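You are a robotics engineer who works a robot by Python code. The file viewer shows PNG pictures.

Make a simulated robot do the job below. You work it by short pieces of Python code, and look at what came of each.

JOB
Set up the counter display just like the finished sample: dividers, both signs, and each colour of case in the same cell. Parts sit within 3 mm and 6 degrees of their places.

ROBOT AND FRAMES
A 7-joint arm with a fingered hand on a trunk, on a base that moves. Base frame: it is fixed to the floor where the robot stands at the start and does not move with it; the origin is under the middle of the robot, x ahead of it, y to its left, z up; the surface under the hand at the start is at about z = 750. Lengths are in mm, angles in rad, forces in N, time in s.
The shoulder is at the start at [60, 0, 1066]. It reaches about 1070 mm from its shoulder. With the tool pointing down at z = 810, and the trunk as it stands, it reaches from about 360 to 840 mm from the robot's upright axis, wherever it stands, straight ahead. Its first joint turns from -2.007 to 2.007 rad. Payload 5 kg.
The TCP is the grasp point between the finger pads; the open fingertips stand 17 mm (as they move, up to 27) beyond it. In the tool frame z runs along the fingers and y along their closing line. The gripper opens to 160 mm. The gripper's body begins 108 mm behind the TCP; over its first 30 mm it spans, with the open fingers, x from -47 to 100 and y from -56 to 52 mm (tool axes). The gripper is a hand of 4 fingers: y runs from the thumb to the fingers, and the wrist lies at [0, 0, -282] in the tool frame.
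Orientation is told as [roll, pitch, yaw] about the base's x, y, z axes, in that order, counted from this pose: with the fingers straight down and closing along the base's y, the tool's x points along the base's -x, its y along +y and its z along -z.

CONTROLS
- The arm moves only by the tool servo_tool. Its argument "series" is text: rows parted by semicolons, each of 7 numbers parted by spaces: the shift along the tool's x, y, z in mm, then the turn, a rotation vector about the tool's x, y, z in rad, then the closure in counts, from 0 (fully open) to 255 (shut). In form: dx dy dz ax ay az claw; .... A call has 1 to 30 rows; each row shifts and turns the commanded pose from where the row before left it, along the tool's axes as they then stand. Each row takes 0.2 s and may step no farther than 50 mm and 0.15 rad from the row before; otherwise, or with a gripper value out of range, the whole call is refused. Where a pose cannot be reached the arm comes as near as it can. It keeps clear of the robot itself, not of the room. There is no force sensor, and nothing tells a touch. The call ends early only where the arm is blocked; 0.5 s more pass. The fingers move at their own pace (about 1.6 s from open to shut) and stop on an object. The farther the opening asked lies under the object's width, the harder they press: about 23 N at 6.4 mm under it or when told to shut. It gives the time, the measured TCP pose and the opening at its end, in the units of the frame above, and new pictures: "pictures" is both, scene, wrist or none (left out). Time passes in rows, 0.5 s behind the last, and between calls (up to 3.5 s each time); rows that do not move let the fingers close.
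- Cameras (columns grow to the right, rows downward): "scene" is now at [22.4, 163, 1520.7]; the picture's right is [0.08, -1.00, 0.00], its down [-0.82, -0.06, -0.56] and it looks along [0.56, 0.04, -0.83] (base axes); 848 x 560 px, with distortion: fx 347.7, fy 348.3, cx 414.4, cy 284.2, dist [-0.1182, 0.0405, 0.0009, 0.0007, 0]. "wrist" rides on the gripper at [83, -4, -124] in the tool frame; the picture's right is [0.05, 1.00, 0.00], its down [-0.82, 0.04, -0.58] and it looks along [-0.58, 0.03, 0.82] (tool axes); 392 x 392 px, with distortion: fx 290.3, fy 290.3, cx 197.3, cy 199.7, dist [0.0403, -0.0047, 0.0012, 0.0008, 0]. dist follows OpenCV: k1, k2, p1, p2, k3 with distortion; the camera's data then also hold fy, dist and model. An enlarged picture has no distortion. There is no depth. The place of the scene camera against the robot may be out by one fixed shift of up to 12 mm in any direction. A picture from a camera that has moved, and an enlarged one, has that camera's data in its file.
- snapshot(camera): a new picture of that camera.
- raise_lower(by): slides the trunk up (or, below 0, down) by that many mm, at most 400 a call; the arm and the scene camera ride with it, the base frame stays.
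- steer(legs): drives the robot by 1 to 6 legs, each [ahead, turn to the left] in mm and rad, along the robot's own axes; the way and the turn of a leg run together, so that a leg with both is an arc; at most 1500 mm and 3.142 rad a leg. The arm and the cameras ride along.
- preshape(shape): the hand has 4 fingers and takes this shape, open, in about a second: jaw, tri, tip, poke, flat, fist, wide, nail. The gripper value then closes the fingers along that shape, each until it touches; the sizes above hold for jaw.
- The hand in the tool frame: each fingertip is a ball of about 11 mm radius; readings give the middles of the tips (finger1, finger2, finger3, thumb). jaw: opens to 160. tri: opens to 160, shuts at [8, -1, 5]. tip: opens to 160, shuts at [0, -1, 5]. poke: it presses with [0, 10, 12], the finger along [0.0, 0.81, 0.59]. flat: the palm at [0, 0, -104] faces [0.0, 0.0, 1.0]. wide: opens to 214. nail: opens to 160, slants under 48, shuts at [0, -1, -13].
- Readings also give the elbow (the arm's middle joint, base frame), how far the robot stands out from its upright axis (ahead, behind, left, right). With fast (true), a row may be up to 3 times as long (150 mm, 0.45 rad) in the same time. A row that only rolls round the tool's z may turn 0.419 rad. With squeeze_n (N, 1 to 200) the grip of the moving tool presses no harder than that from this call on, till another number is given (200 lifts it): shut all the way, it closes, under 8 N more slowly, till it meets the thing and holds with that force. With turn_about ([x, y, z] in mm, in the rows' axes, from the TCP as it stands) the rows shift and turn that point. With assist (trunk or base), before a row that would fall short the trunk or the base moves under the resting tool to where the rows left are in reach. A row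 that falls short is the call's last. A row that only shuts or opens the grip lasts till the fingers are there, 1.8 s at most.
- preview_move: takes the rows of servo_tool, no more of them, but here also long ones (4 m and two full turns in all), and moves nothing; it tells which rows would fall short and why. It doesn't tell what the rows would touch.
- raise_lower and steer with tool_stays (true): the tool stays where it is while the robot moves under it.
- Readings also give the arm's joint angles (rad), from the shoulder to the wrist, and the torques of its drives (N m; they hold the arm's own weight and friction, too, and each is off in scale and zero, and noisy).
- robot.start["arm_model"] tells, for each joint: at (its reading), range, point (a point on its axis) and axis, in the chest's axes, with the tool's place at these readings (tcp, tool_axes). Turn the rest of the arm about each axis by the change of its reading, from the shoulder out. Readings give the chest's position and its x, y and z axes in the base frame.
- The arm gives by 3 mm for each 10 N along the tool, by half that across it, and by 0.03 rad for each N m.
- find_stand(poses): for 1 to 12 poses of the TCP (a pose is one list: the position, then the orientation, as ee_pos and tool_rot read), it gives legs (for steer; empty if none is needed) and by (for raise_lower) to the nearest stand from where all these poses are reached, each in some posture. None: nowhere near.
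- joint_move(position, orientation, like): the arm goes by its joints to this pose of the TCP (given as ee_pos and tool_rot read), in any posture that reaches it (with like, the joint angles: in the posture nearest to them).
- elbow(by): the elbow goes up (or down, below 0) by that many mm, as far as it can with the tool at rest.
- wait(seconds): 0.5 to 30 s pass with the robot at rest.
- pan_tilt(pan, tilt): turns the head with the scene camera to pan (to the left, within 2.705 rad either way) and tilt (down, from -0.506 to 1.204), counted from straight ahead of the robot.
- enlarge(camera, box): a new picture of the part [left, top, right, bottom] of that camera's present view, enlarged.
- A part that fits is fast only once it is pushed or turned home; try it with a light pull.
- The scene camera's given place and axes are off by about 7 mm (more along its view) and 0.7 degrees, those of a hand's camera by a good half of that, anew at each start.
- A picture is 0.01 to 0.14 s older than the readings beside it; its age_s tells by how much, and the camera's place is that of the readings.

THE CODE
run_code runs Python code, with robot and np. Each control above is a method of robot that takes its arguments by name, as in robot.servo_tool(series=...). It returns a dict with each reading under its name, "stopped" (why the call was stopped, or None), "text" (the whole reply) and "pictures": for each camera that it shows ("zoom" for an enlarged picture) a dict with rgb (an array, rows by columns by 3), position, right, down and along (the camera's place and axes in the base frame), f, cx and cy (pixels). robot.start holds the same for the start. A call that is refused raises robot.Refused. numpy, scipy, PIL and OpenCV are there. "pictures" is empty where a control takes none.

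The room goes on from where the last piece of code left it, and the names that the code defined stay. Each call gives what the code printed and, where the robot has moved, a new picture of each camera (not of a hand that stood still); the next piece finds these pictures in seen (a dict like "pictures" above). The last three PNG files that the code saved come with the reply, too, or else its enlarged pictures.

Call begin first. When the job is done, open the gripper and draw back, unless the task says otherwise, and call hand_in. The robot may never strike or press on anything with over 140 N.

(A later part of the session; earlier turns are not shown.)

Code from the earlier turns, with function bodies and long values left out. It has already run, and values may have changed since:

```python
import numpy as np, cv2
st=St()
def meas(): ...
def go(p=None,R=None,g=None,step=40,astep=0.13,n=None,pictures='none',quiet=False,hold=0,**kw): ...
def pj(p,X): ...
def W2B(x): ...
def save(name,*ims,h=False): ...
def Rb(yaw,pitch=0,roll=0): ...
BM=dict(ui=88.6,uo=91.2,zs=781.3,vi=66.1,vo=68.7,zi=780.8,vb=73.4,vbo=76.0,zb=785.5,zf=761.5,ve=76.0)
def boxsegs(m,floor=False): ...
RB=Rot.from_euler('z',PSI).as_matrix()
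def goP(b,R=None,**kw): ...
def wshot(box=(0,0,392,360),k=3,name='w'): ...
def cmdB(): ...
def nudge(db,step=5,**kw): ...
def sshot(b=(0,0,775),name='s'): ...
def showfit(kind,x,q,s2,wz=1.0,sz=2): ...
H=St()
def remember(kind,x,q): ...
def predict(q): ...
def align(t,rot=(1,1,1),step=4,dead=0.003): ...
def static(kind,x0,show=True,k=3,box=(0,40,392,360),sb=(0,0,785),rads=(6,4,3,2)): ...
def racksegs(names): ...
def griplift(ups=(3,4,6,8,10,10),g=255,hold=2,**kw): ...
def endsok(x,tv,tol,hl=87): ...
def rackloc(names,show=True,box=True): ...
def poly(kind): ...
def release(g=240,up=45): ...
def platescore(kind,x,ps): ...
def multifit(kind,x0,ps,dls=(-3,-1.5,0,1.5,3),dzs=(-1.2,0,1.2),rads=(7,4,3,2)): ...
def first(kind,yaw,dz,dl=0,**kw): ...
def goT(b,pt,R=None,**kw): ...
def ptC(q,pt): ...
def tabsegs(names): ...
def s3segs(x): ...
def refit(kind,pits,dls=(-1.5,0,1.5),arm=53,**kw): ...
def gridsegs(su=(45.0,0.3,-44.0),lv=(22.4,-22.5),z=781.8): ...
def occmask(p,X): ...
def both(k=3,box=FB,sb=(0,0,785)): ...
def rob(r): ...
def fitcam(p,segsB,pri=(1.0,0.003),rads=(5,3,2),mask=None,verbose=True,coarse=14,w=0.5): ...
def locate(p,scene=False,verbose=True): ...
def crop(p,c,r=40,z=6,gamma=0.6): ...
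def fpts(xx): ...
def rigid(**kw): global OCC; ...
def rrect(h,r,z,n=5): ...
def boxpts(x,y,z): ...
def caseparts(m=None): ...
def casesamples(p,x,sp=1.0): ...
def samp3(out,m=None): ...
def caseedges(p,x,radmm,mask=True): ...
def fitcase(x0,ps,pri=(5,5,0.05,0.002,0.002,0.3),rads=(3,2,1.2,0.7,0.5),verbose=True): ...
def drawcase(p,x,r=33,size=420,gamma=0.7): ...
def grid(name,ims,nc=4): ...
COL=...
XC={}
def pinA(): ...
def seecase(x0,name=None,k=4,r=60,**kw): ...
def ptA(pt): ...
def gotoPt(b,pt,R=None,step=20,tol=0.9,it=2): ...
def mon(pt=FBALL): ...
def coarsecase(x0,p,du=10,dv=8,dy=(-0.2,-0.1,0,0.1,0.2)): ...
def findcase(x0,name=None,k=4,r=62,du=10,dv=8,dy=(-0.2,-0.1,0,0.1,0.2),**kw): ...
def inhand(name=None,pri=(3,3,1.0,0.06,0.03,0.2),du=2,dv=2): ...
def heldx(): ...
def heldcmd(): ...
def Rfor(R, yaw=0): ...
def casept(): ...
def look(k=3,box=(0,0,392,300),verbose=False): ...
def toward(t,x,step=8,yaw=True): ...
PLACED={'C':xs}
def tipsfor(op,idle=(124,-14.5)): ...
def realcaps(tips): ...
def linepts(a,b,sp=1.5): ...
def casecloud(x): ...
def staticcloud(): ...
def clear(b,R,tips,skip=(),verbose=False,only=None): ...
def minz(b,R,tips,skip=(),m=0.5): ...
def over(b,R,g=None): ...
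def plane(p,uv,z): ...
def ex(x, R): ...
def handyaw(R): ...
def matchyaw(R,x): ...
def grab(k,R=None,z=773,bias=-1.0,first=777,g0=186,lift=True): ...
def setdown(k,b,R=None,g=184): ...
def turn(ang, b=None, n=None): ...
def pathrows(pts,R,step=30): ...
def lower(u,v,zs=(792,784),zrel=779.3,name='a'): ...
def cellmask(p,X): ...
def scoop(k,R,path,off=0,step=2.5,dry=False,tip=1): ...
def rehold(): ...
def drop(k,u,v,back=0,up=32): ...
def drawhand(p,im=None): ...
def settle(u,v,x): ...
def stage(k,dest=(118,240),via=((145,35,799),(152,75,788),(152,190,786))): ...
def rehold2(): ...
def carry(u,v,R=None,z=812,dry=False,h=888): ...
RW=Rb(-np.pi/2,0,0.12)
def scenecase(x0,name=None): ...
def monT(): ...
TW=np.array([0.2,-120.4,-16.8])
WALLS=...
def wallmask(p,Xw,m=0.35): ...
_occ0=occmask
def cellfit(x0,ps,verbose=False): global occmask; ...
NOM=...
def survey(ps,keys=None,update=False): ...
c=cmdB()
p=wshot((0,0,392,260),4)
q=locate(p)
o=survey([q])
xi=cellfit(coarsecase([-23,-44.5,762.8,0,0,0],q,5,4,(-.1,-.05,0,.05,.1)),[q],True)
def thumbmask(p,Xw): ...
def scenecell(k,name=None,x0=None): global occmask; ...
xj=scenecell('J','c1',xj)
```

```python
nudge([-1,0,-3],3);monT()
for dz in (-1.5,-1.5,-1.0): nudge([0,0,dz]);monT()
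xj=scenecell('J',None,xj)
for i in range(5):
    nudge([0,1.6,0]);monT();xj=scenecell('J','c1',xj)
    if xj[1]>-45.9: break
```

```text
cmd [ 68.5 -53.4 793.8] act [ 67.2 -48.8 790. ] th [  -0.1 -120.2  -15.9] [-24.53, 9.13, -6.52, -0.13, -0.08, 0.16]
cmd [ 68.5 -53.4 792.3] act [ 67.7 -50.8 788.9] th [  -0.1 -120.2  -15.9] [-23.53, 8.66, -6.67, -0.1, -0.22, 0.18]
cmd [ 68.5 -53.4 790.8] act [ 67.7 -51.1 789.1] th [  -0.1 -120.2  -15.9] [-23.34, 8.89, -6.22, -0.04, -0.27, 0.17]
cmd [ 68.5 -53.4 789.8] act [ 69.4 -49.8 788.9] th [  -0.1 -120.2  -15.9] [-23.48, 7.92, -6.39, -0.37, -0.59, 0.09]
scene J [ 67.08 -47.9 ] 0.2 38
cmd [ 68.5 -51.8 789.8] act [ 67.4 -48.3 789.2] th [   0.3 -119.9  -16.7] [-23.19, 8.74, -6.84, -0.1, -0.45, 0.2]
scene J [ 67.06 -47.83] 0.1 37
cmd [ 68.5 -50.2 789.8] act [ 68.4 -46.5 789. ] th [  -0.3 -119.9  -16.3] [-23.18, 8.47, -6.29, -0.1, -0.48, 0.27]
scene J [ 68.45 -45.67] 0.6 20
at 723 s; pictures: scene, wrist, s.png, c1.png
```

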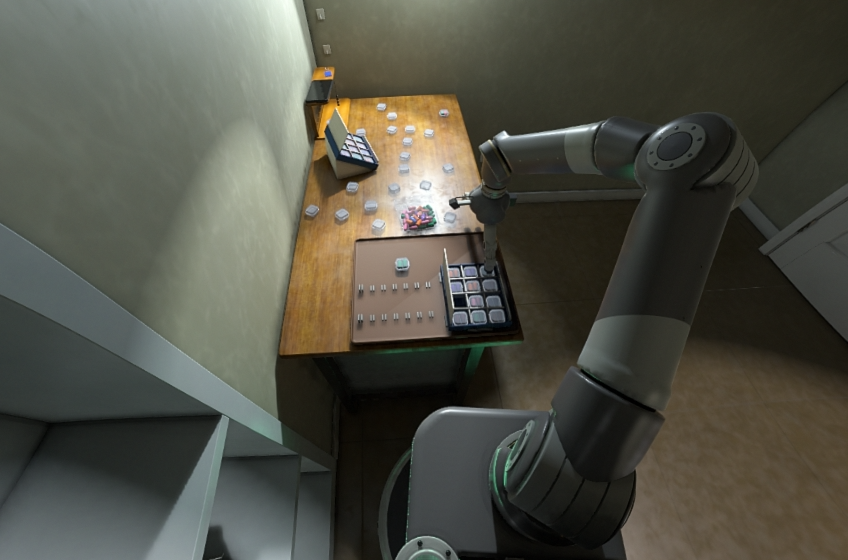

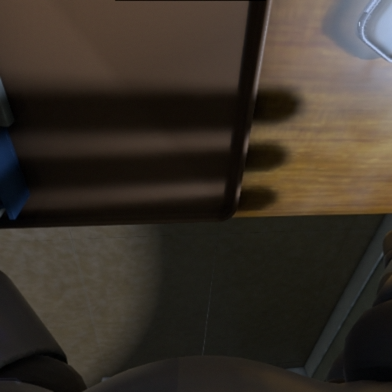

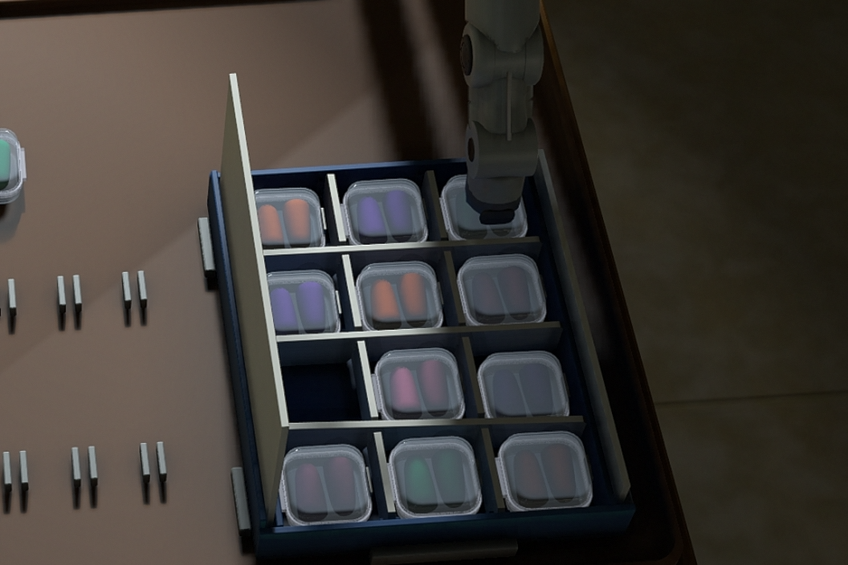

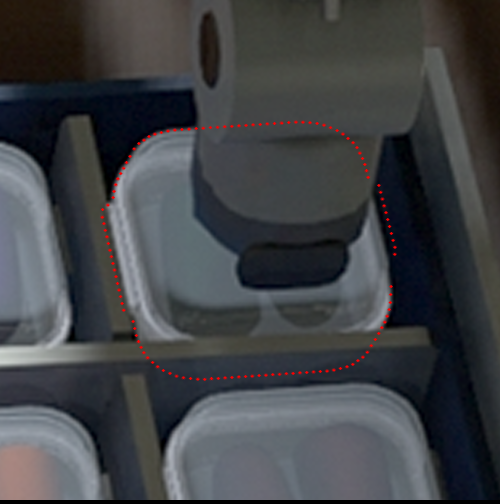

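```python
nudge([0,0,6],2);nudge([0,0,24],12)
xj=scenecell('J','c0',xj);PLACED['J']=xj
goT(np.array([-27.5,-44.5,820])-H.aerr,TW,step=30,quiet=True)
xi=scenecell('I')
gotoPt([-28,-44.5,799],TW,step=12)
nudge([0,0,-6],3);monT()
xi=scenecell('I','c1',xi)
```

```text
scene J [ 69.95 -45.55] 0.4 29
scene I [-27.15 -44.24] -0.5 30
at [-27.  -45.4 797.6] aerr [-1.3  4.8 -3.9]
cmd [-25.7 -50.2 795.6] act [-26.7 -46.6 792.2] th [   0.2 -120.3  -16.6] [-20.9, 8.51, -5.89, -0.01, -0.3, 0.23]
scene I [-27.29 -44.23] -1.3 16
at 729 s; pictures: scene, wrist, c0.png, s.png, c1.png
```

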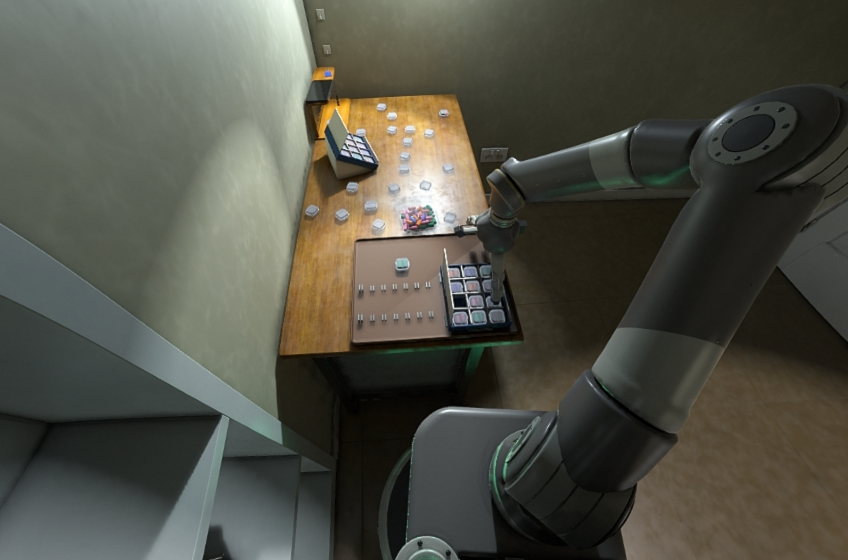

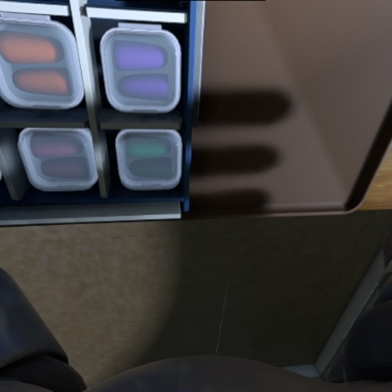

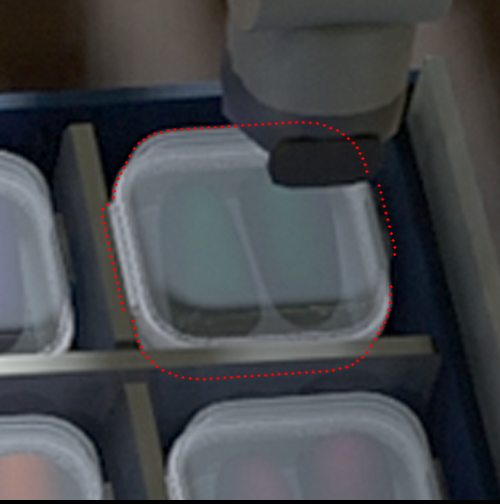

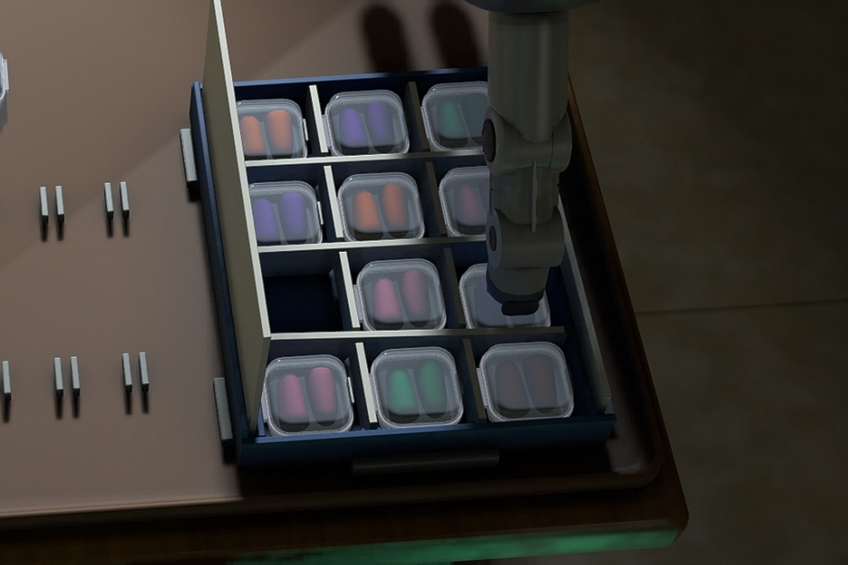

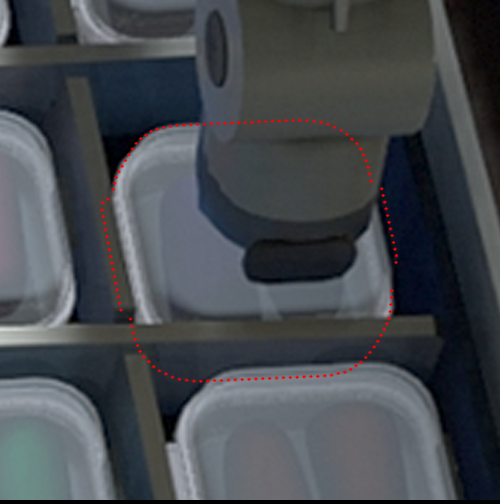

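```python
def wcells(keys,box=(0,0,260,260),name=None,du=5):
    p=wshot(box,4);p['_M']=np.zeros(p['rgb'].shape[:2],np.uint8);q=locate(p,verbose=False);H.q2=q;ims=[]
    for k in keys:
        x=cellfit(coarsecase(np.r_[NOM[k],762.8,0,0,0],q,du,4,(-.1,-.05,0,.05,.1)),[q]);d=x[:2]-NOM[k];PLACED[k]=x
        print(k,COL[k],x[:2].round(1),'off',d.round(1),round(np.hypot(*d),1),'yaw',np.degrees(x[5]).round(1),'inl',H.inl);ims.append(drawcase(q,x,r=30,size=320))
    if name: save(name,*ims,h=320)
wcells('JKG')
nudge([0,1.5,-2.5],3);monT()
for dz in (-1.5,-1.2): nudge([0,0,dz]);monT()
xi=scenecell('I',None,xi)
for i in range(4):
    nudge([1.5,0,0]);monT();xi=scenecell('I','c1',xi)
    if xi[0]>-24.3: break
```

```text
J green [ 69.5 -45. ] off [2.2 0. ] 2.2 yaw 0.2 inl 87
K pink [ 23.  -44.4] off [0.6 0.6] 0.8 yaw 0.4 inl 62
G purple [68.1 -0.5] off [ 0.8 -0.5] 0.9 yaw 0.2 inl 146
cmd [-25.7 -48.7 793.1] act [-26.  -44.5 789.6] th [   0.2 -120.3  -16.6] [-19.82, 7.95, -5.97, 0.07, -0.2, 0.19]
cmd [-25.7 -48.7 791.6] act [-25.3 -44.5 790.9] th [   0.2 -120.3  -16.6] [-19.46, 7.41, -5.58, -0.01, -0.28, 0.22]
cmd [-25.7 -48.7 790.4] act [-27.2 -43.6 789.1] th [   0.7 -120.5  -17.1] [-19.26, 7.32, -5.29, -0.31, -0.33, 0.17]
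scene I [-30.14 -45.06] -1.0 20
cmd [-24.2 -48.7 790.4] act [-26.7 -43.6 790.1] th [   0.7 -120.5  -17.1] [-18.87, 8.0, -5.19, -0.17, -0.36, 0.18]
scene I [-30.06 -42.35] -0.8 29
cmd [-22.7 -48.7 790.4] act [-23.6 -45.2 787.8] th [  -0.3 -119.5  -15.8] [-18.89, 8.38, -6.17, -0.25, -0.65, 0.15]
scene I [-30.02 -42.35] -0.8 30
cmd [-21.2 -48.7 790.4] act [-21.4 -44.3 788.4] th [  -0.3 -119.5  -15.8] [-18.97, 7.53, -5.93, -0.28, -0.61, 0.28]
scene I [-31.24 -41.66] -3.1 28
cmd [-19.7 -48.7 790.4] act [-21.1 -44.5 788.2] th [  -0.3 -119.5  -15.8] [-18.71, 7.33, -5.45, -0.01, -0.48, 0.17]
scene I [-31.34 -41.37] -0.9 25
at 733 s; pictures: scene, wrist, s.png, c1.png
```

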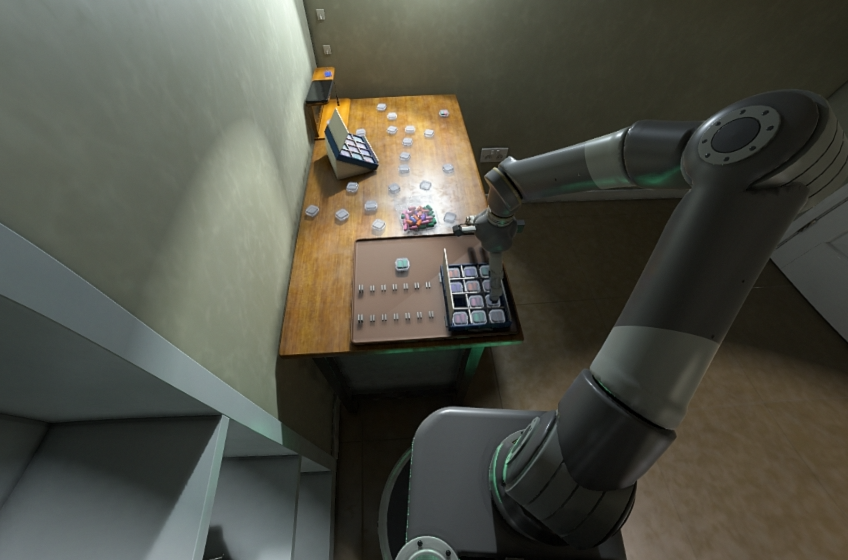

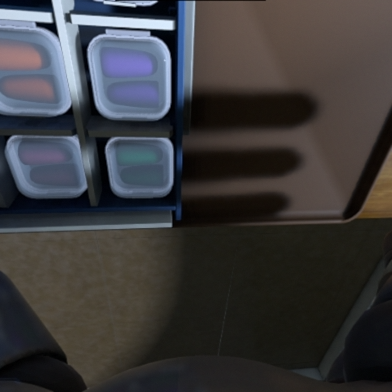

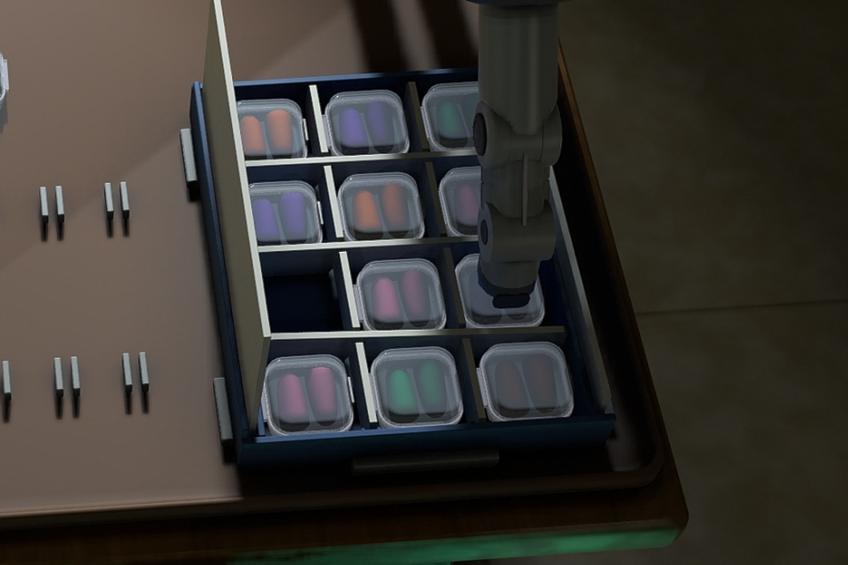

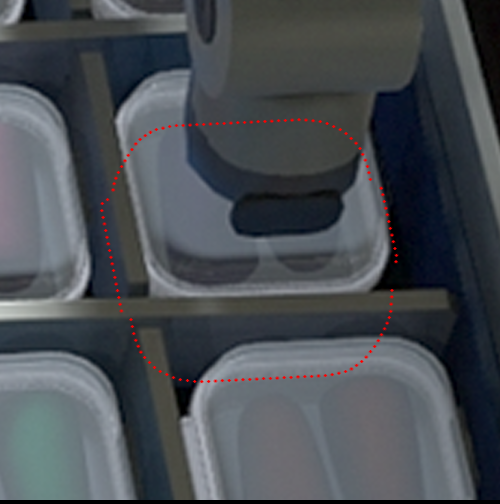

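```python
def scenecell(k,name=None,x0=None):
    global occmask
    s=locate(sshot((NOM[k][0]/2,NOM[k][1]/2,785)),True,verbose=False);H.s=s
    occmask=lambda p,X:_occ0(p,X)&wallmask(p,X,0.6)&thumbmask(p,X)
    try:
        L=[]
        for du in (-4.5,-3,-1.5,0,1.5,3,4.5):
          for dv in (-3,-1.5,0,1.5,3):
            x=fitcase(np.r_[NOM[k][0]+du,NOM[k][1]+dv,762.8,0,0,0],[s],rads=(1.0,.7),pri=(3,3,0.05,.002,.002,.03),verbose=False)
            e=caseedges(s,x,0.7)[2];L.append((H.inl*np.median(e[3][e[2]]) if e[2].any() else 0,H.inl,x))
    finally: occmask=_occ0
    L.sort(key=lambda a:-a[0]);x=L[0][2];print('scene',k,[(a[2][:2].round(1).tolist(),int(a[1]),round(a[0],1)) for a in L[:4]],np.degrees(x[5]).round(1))
    if name: save(name,drawcase(s,x,r=36,size=500))
    return x
xi=scenecell('I','c1')
```

```text
scene I [([-22.2, -43.0], 17, np.float64(58.7)), ([-22.3, -42.9], 17, np.float64(58.4)), ([-22.2, -42.9], 16, np.float64(55.1)), ([-22.3, -42.9], 15, np.float64(52.0))] -0.5
at 733 s; pictures: s.png, c1.png
```

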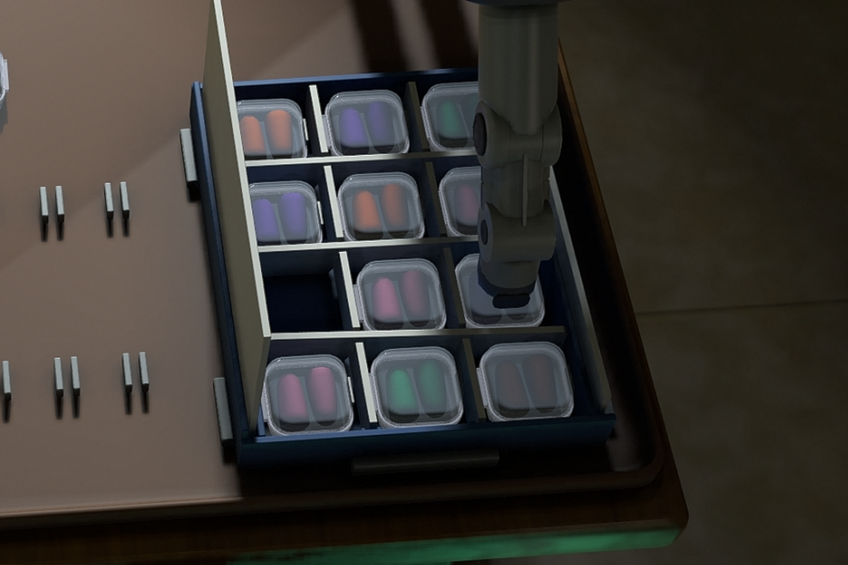

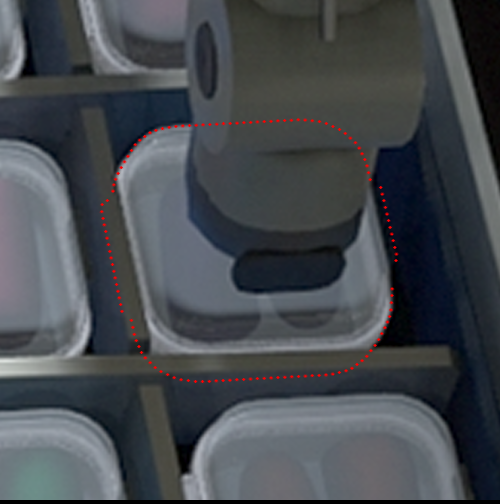

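```python
for i in range(4):
    nudge([-0.7,-1.4,0]);monT();xi=scenecell('I','c1')
    if xi[1]<-44.7: break
nudge([0,0,30],30)
xi=scenecell('I','c2')
goT(np.array([-80,-47,835])-H.aerr,TW,step=30,quiet=True)
wcells('IKJ',name='a')
```

```text
cmd [-20.4 -50.1 790.4] act [-21.  -43.3 788.7] th [   0.4 -118.9  -15.4] [-19.94, 7.54, -5.41, -0.43, -0.43, 0.13]
scene I [([-22.4, -43.0], 16, np.float64(55.6)), ([-22.3, -43.1], 16, np.float64(55.4)), ([-22.3, -43.1], 15, np.float64(52.1)), ([-22.1, -43.2], 13, np.float64(45.2))] -0.6
cmd [-21.1 -51.5 790.4] act [-20.9 -46.9 787.3] th [  -0.1 -118.8  -14.8] [-18.29, 6.92, -4.94, -0.31, -0.26, 0.08]
scene I [([-22.9, -44.3], 18, np.float64(60.9)), ([-22.8, -44.3], 18, np.float64(60.4)), ([-22.9, -44.3], 17, np.float64(57.5)), ([-22.9, -44.3], 17, np.float64(57.3))] -0.3
cmd [-21.8 -52.9 790.4] act [-21.1 -47.5 788.3] th [  -0.4 -118.5  -15.8] [-19.38, 7.12, -4.88, -0.38, -0.34, 0.17]
scene I [([-23.0, -44.7], 21, np.float64(71.7)), ([-23.0, -44.7], 20, np.float64(67.9)), ([-23.0, -44.7], 19, np.float64(63.0)), ([-23.0, -44.7], 19, np.float64(62.7))] -0.8
scene I [([-23.7, -45.2], 31, np.float64(79.7)), ([-23.7, -45.3], 30, np.float64(76.8)), ([-23.7, -45.2], 28, np.float64(70.6)), ([-23.7, -45.2], 28, np.float64(70.2))] -0.5
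I purple [-20.1 -45. ] off [ 2.3 -0. ] 2.3 yaw -1.1 inl 69
K pink [ 26.7 -44.6] off [4.2 0.4] 4.2 yaw 0.4 inl 79
J green [ 73.4 -45.4] off [ 6.1 -0.4] 6.1 yaw -0.4 inl 65
at 736 s; pictures: scene, wrist, s.png, c2.png, a.png
```

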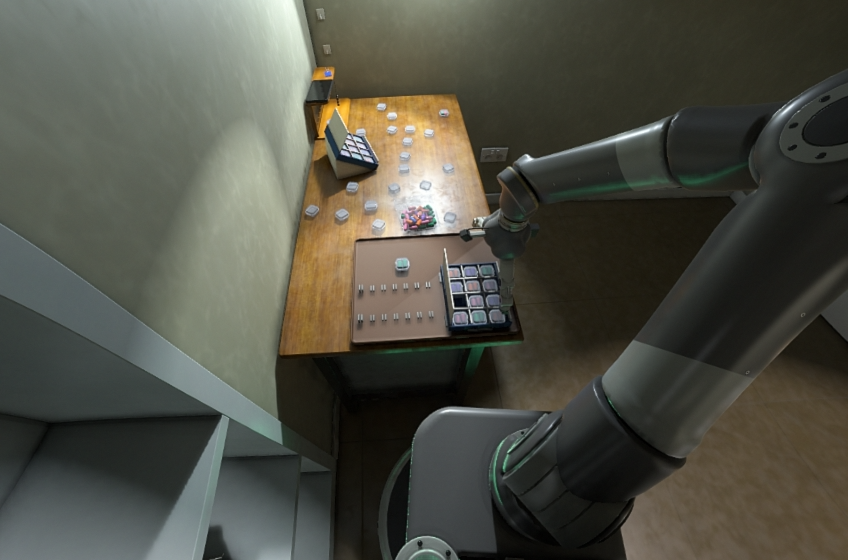

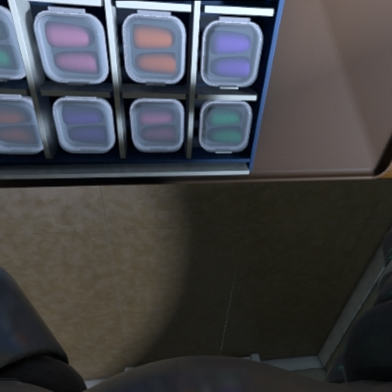

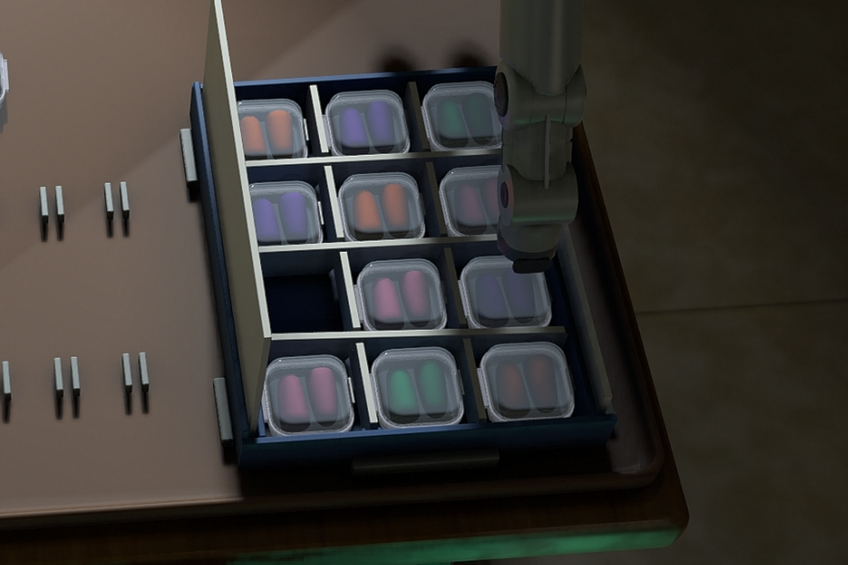

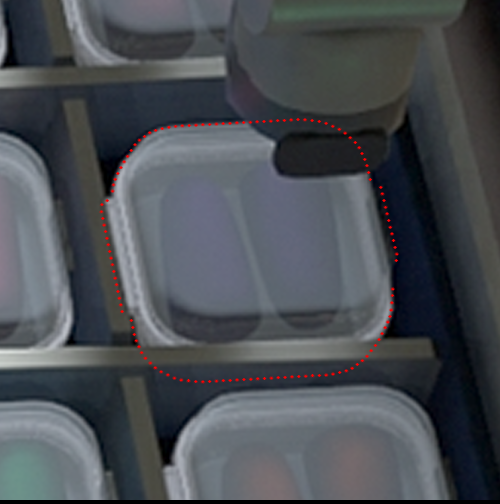

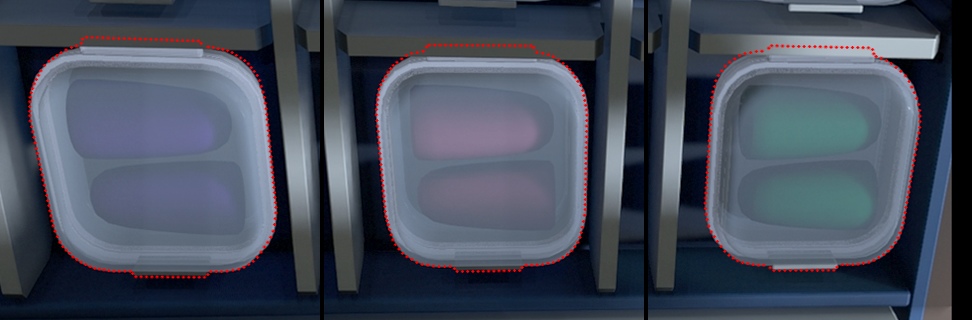

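```python
_loc0=locate
def locate(p,scene=False,verbose=True):
    if scene: return _loc0(p,True,verbose)
    segs=boxsegs(BM)+gridsegs();best=None
    import io,contextlib
    for d in ((0,0),(2.5,0),(-2.5,0),(0,2.5),(0,-2.5)):
        p2=dict(p);p2['position']=p['position']+RB@np.r_[d,0];b=io.StringIO()
        with contextlib.redirect_stdout(b): q=fitcam(p2,segs,mask=occmask,rads=(5,3,2),verbose=True)
        n=int(b.getvalue().split('inl')[1].split()[0])
        if best is None or n>best[0]: best=(n,q,d,b.getvalue().strip())
    if verbose: print(best[2],best[3])
    return best[1]
wcells('IKJ')
goT(np.array([69.5,-45,820])-H.aerr,TW,step=30,quiet=True)
gotoPt([70,-45,799],TW,step=12)
nudge([0,0,-6],3);monT()
nudge([0,0,-2.5],3);monT()
for dz in (-1.5,-1.0): nudge([0,0,dz]);monT()
xj=scenecell('J','c1')
```

```text
I purple [-20.2 -45. ] off [ 2.3 -0. ] 2.3 yaw -1.1 inl 69
K pink [ 26.6 -44.6] off [4.2 0.4] 4.2 yaw 0.3 inl 81
J green [ 73.3 -45.4] off [ 6.  -0.4] 6.0 yaw -0.4 inl 66
at [ 69.4 -45.  801. ] aerr [-3.   3.3 -4.8]
cmd [ 72.4 -48.3 799.8] act [ 72.8 -46.9 794.5] th [  -0.5 -118.5  -15.2] [-25.25, 9.92, -6.52, -0.07, -0.3, 0.3]
cmd [ 72.4 -48.3 797.3] act [ 73.5 -44.6 790.6] th [  -0.5 -118.5  -15.2] [-24.66, 9.05, -7.21, -0.16, -0.24, 0.23]
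cmd [ 72.4 -48.3 795.8] act [ 72.8 -45.5 790.3] th [  -0.5 -118.5  -15.2] [-24.47, 9.16, -6.89, -0.07, -0.22, 0.32]
cmd [ 72.4 -48.3 794.8] act [ 71.7 -46.7 790.3] th [   0.  -120.1  -15.9] [-23.8, 9.18, -6.66, 0.01, -0.19, 0.14]
scene J [([69.8, -45.6], 22, np.float64(82.4)), ([69.8, -45.6], 22, np.float64(81.2)), ([69.9, -45.6], 22, np.float64(80.9)), ([69.9, -45.6], 21, np.float64(77.7))] 0.2
at 742 s; pictures: scene, wrist, s.png, c1.png
```

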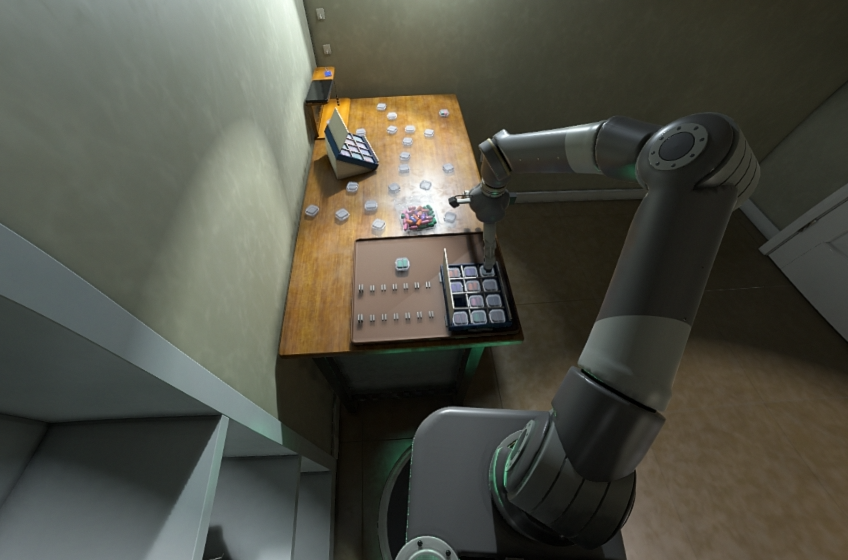

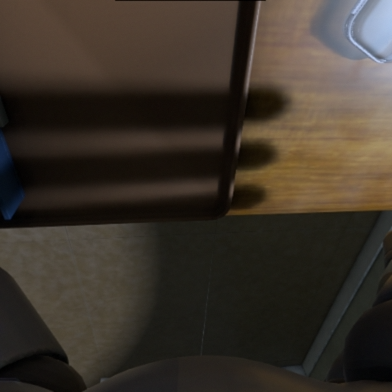

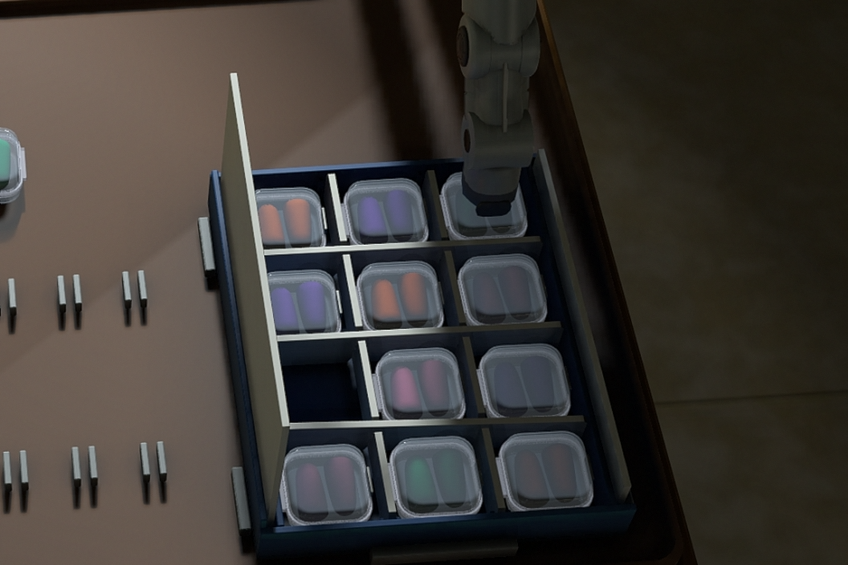

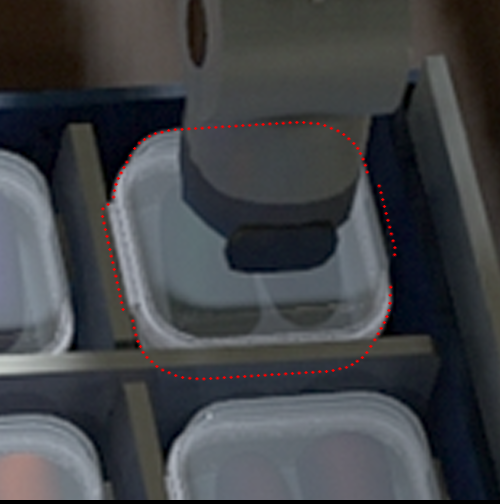

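```python
nudge([0,0,-0.8]);monT()
for i in range(5):
    nudge([-1.3,0,0]);monT();xj=scenecell('J','c1')
    if xj[0]<68.2: break
nudge([0,0,30],30);nudge([0,0,30],30)
xj=scenecell('J','c2');xi=scenecell('I');xk=scenecell('K')
```

```text
cmd [ 72.4 -48.3 794. ] act [ 72.  -44.6 789.4] th [   0.  -120.1  -15.9] [-23.64, 9.24, -6.25, 0.0, -0.17, 0.22]
cmd [ 71.1 -48.3 794. ] act [ 72.  -44.6 789.4] th [   0.  -120.1  -15.9] [-23.62, 9.08, -6.49, 0.03, -0.19, 0.12]
scene J [([69.5, -44.9], 20, np.float64(77.5)), ([69.6, -45.0], 20, np.float64(77.1)), ([69.5, -44.9], 20, np.float64(76.9)), ([69.5, -44.9], 20, np.float64(75.4))] 0.2
cmd [ 69.8 -48.3 794. ] act [ 69.7 -44.  789.1] th [   0.  -120.1  -15.9] [-24.45, 9.43, -6.24, -0.02, -0.31, 0.23]
scene J [([67.6, -44.6], 18, np.float64(70.6)), ([67.6, -44.6], 16, np.float64(63.1)), ([67.7, -44.6], 16, np.float64(62.4)), ([67.6, -44.6], 16, np.float64(61.9))] -0.1
scene J [([67.4, -44.7], 51, np.float64(160.3)), ([67.4, -44.7], 50, np.float64(157.3)), ([67.4, -44.6], 49, np.float64(154.2)), ([67.4, -44.6], 49, np.float64(153.3))] 0.4
scene I [([-23.7, -45.2], 52, np.float64(141.0)), ([-23.7, -45.2], 52, np.float64(139.0)), ([-23.7, -45.2], 51, np.float64(136.1)), ([-23.7, -45.2], 50, np.float64(134.5))] -0.5
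scene K [([23.2, -44.8], 54, np.float64(132.9)), ([23.2, -44.9], 54, np.float64(131.9)), ([23.2, -44.8], 52, np.float64(126.8)), ([23.2, -44.8], 52, np.float64(126.4))] 0.4
at 745 s; pictures: scene, wrist, c1.png, c2.png, s.png
```

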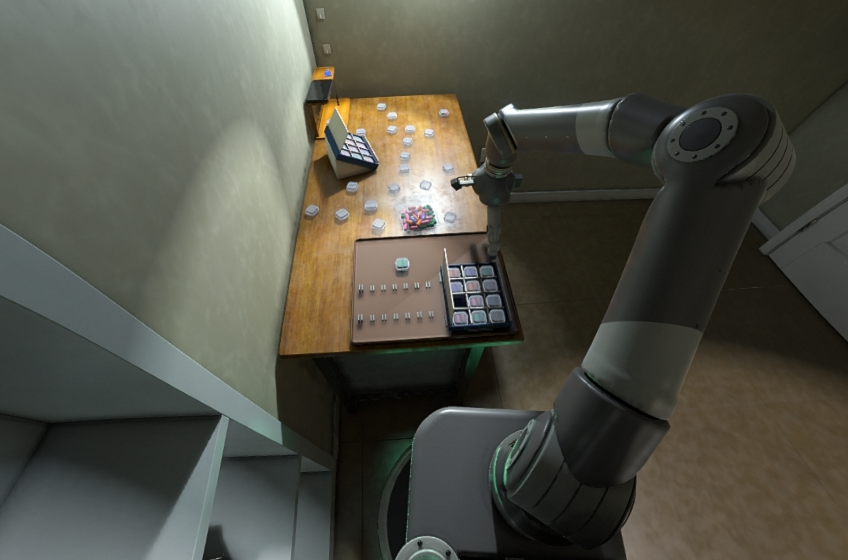

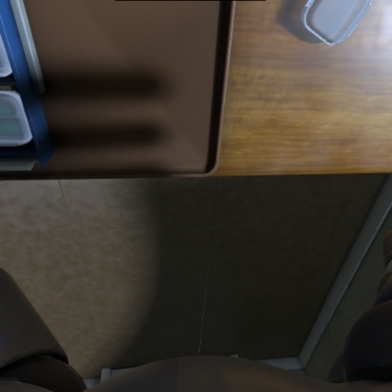

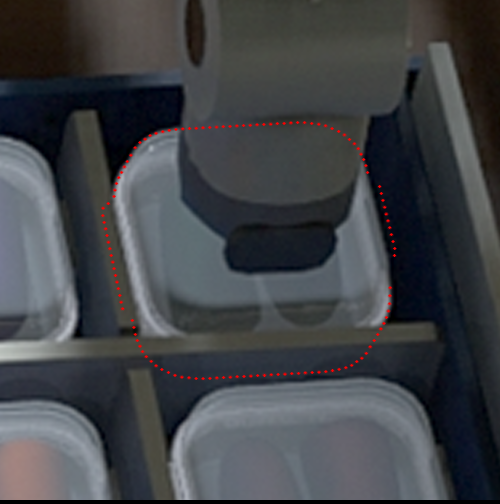

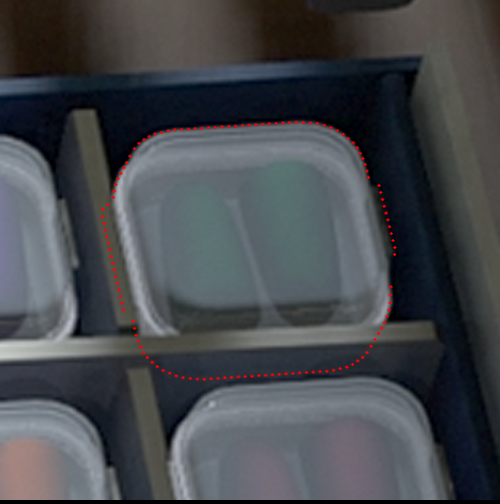

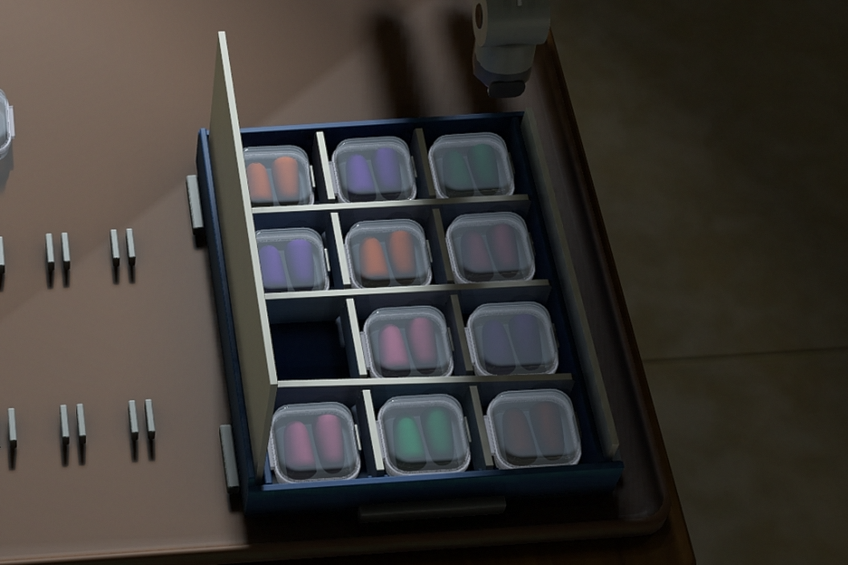

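```python
PLACED['J']=xj;PLACED['I']=xi;PLACED['K']=xk
c=cmdB();goP([c[0],c[1],930],step=30,quiet=True)
r=robot.preshape(shape='tip');st.r=r;st.g=0;go(g=186,hold=2,quiet=True,squeeze_n=200);print(st.r['opening'],st.r['fingertips'])
H.aerr=np.array([1.5,2.5,-2.])
RL=Rb(-np.pi/2,-0.21,0.008)
over([114,178,812],RL)
XC['L']=findcase([114.3,178,759,0,0,np.pi],'cL',du=4,dv=4)
grab('L',RL,bias=0,z=773.8,first=779)
rehold2()
print(st.r['fingertips'])
```

```text
44.5 [[29.2, 125.1, -14.7], [0.2, 32.0, 6.0], [-30.4, 124.9, -14.9], [-0.6, -35.5, 4.6]]
case n 122 inl 98 [115.09 178.48 758.99] deg [ -0.    0.  179.8]
clear {'rim': (np.float64(8.5), 'i1')}
case [113.4 177.1] 179.7 inl 103 d [ 3.5 -1.4 -3. ] [-24.14, 7.99, -6.13]
case [115.2 177.2] 179.1 inl 101 d [ 0.3 -0.5 -0.5] [-24.49, 7.86, -6.93]
open 32.7 [[29.5, 121.1, -12.1], [0.5, 25.4, 6.1], [-30.5, 118.3, -9.2], [0.4, -29.7, 4.2]]
case n 101 inl 64 [114.16 177.19 759.04] deg [  0.1   0.  179.9]
pinch rel [ 0.6  0.5 16. ]
 t 757.8 pos [587.7 253.1 807.2] rpy [0.01, -0.209, -1.449] open 32.7 err [ 0.81  5.17 -3.37] aerr [ 1. -2. -3.]
[[29.5, 121.1, -12.1], [0.5, 25.4, 6.1], [-30.5, 118.3, -9.2], [0.4, -29.7, 4.2]]
case n 102 inl 84 [115.78 178.58 787.37] deg [  0.5   0.5 179.4]
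pred [115.5 178.2 786.8] [  0.1   0.1 179.9]
slip [0.2 0.4 0.6] -0.5
case n 102 inl 79 [115.71 178.96 787.77] deg [  0.1   0.2 179.2]
pred [115.5 178.2 786.8] [  0.1   0.1 179.9]
change [0.17 0.78 0.97] -0.7 rel [ 0.4 -0.3 15.1]
[[29.5, 121.1, -12.1], [0.5, 25.4, 6.1], [-30.5, 118.3, -9.2], [0.4, -29.7, 4.2]]
at 758 s; pictures: scene, wrist, cL.png, c1.png
```

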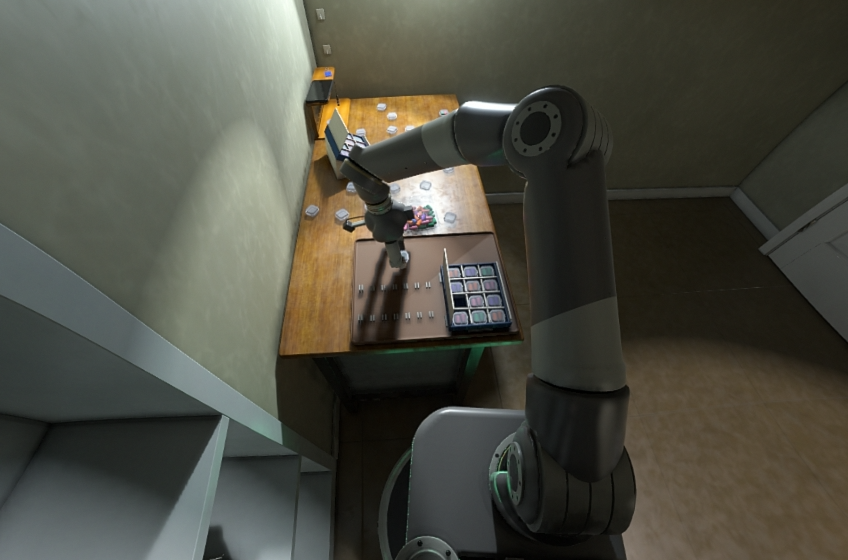

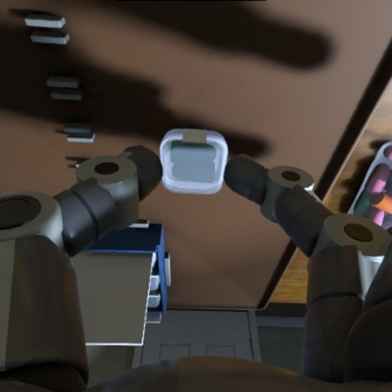

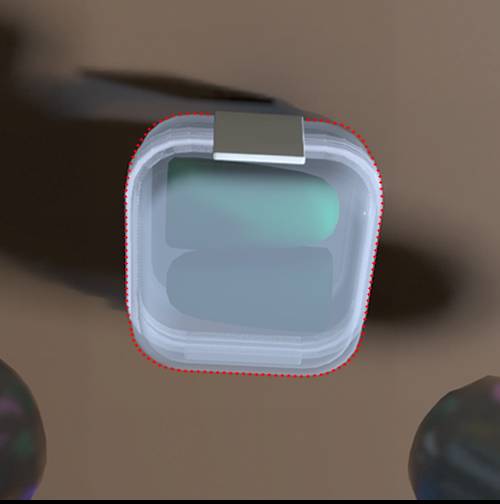

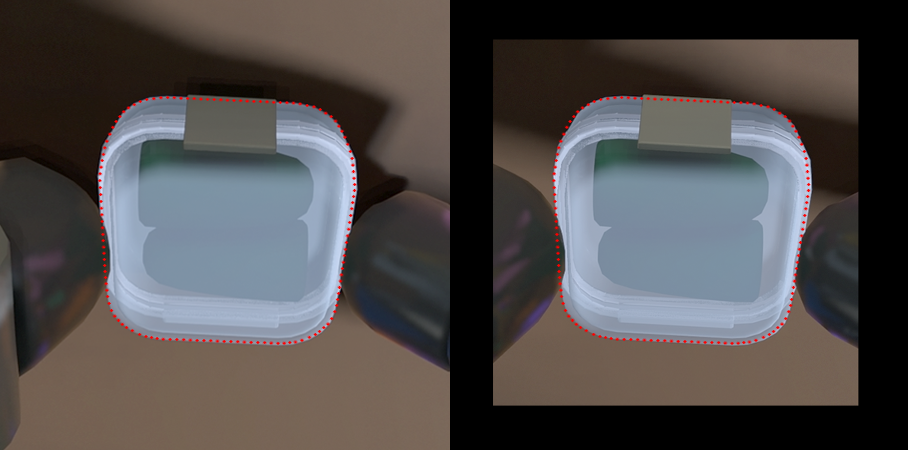

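```python
nudge([0,0,12],8)
turn((0-heldcmd()[5])%(2*np.pi),[100,210,818])
rehold2()
clear(np.array([-22.4,44.8,795]),Rfor(st.R),st.r['fingertips'],verbose=True)
carry(-22.4,30,z=802)
x=look(verbose=True)
toward([-22.4,37,790],x,5);x=look(verbose=True)
s=sshot((-60,45,830));save('b',drawhand(s));save('a',drawcase(H.q2,x,r=70,size=600))
```

```text
every row is in reach
fingertips at the last pose, as now bent (base frame): [[451.0, 235.0, 824.0], [541.0, 281.0, 813.0], [446.0, 295.0, 834.0], [595.0, 288.0, 815.0]]
 t 764.1 pos [565.5 282.9 819.1] rpy [0.001, -0.213, 1.708] open 32.6 err [-2.03  3.74 -3.49] aerr [ 4. -6.  2.]
[0.393, 1.08, 1.197, 1.745, -1.292, 1.152, -2.496] [6.283, -0.524]
case n 103 inl 88 [100.08 212.75 799.83] deg [ 0.4 -0.1  0.3]
pred [100.1 212.5 800.2] [ 0.4 -0.2  0. ]
change [-0.01  0.28 -0.35] 0.3 rel [-0.5 -0.1 15.4]
{'box': (np.float64(1.5), 'f'), 'header': (np.float64(6.4), 'i3b')}
every row is in reach

[1.002, 0.981, 1.332, 2.215, -1.295, 1.049, -2.606] [6.283, -0.349]
(0, 0) fitcam n 223 / 416 inl 162 med 0.62 d [-1.05 -0.2   0.84] [ 0.42  2.95 -5.66]
held [-22.8  32.3 799. ] [ 0.5  0.  -0.2] raw [-23.5  31.8 799.8] J [-15.7, 11.16, -3.35]
(0, -2.5) fitcam n 217 / 444 inl 150 med 0.73 d [-0.01  1.23  1.46] [-1.57  2.82 -4.33]
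held [-22.8  36.2 792.5] [ 0.5 -0.  -0.1] raw [-22.3  36.5 792.4] J [-14.88, 11.25, -3.76]
at 768 s; pictures: scene, wrist, s.png, b.png, a.png
```

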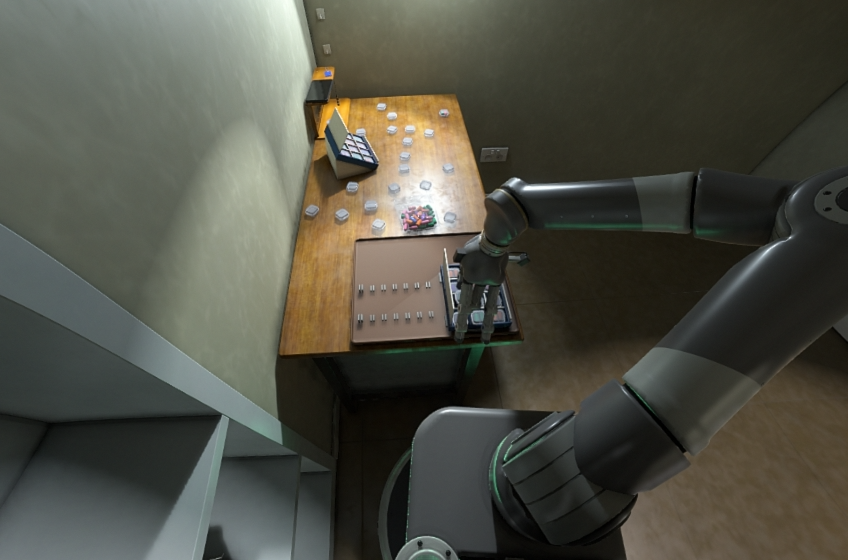

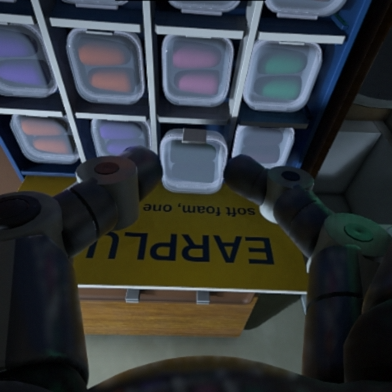

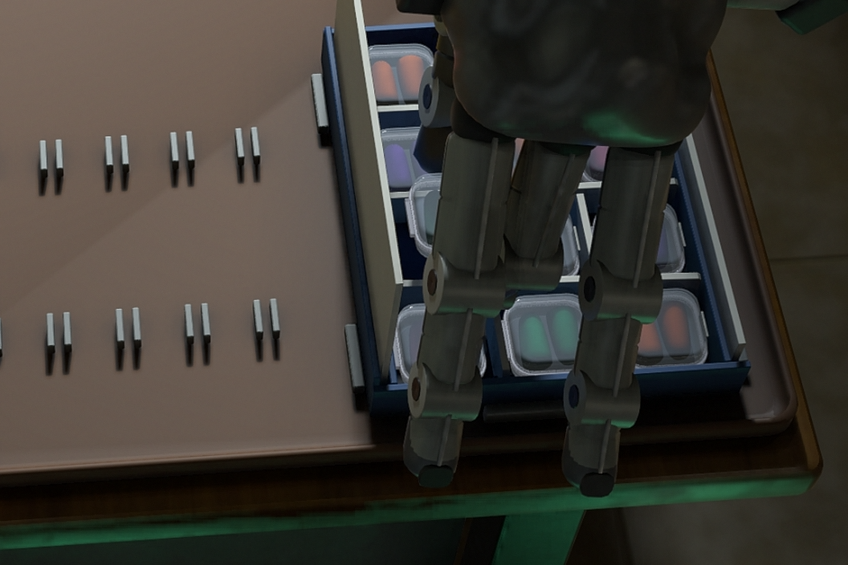

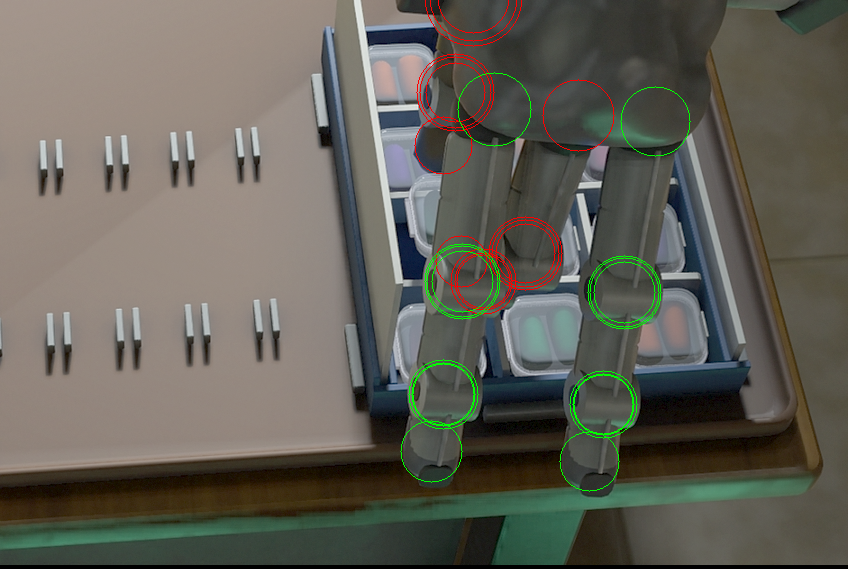

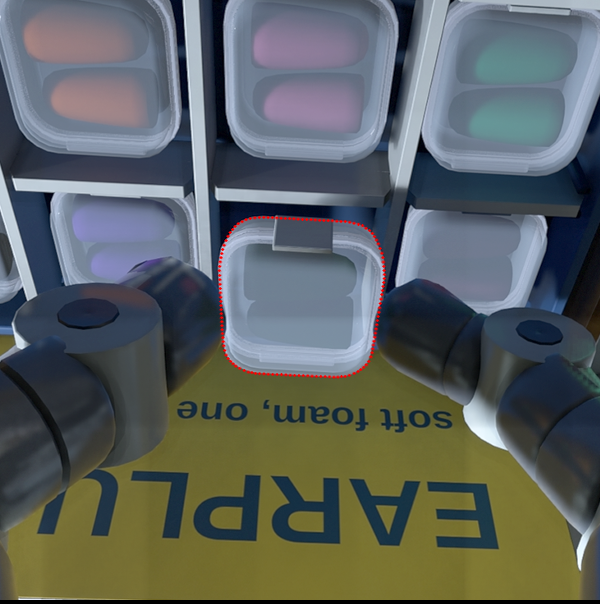

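```python
x=lower(-22.4,44.6,zs=(787,784),zrel=781,name='a')
s=sshot((-60,45,830));print(st.r['fingertips'])
```

```text
held [-22.8  36.2 792.4] [ 0.4 -0.  -0.2] raw [-22.3  36.5 792.4] J [-14.88, 11.25, -3.76]
held [-21.8  45.4 786.9] [ 0.1  0.2 -0.2] raw [-22.9  45.1 786.5] J [-15.98, 11.3, -3.45]
held [-22.9  44.3 784. ] [ 0.1  0.2 -0.1] raw [-22.3  45.2 783.9] J [-15.73, 10.79, -3.35]
held [-22.9  44.4 781.6] [ 0.5 -0.2 -0.2] raw [-22.5  44.1 779.8] J [-15.41, 10.95, -3.26]
case n 103 inl 82 [-22.84  44.12 781.7 ] deg [ 0.8  0.1 -0.3]
[[29.5, 121.1, -12.1], [0.5, 25.4, 6.1], [-30.5, 118.3, -9.2], [0.4, -29.7, 4.2]]
at 771 s; pictures: scene, wrist, a.png, s.png
```

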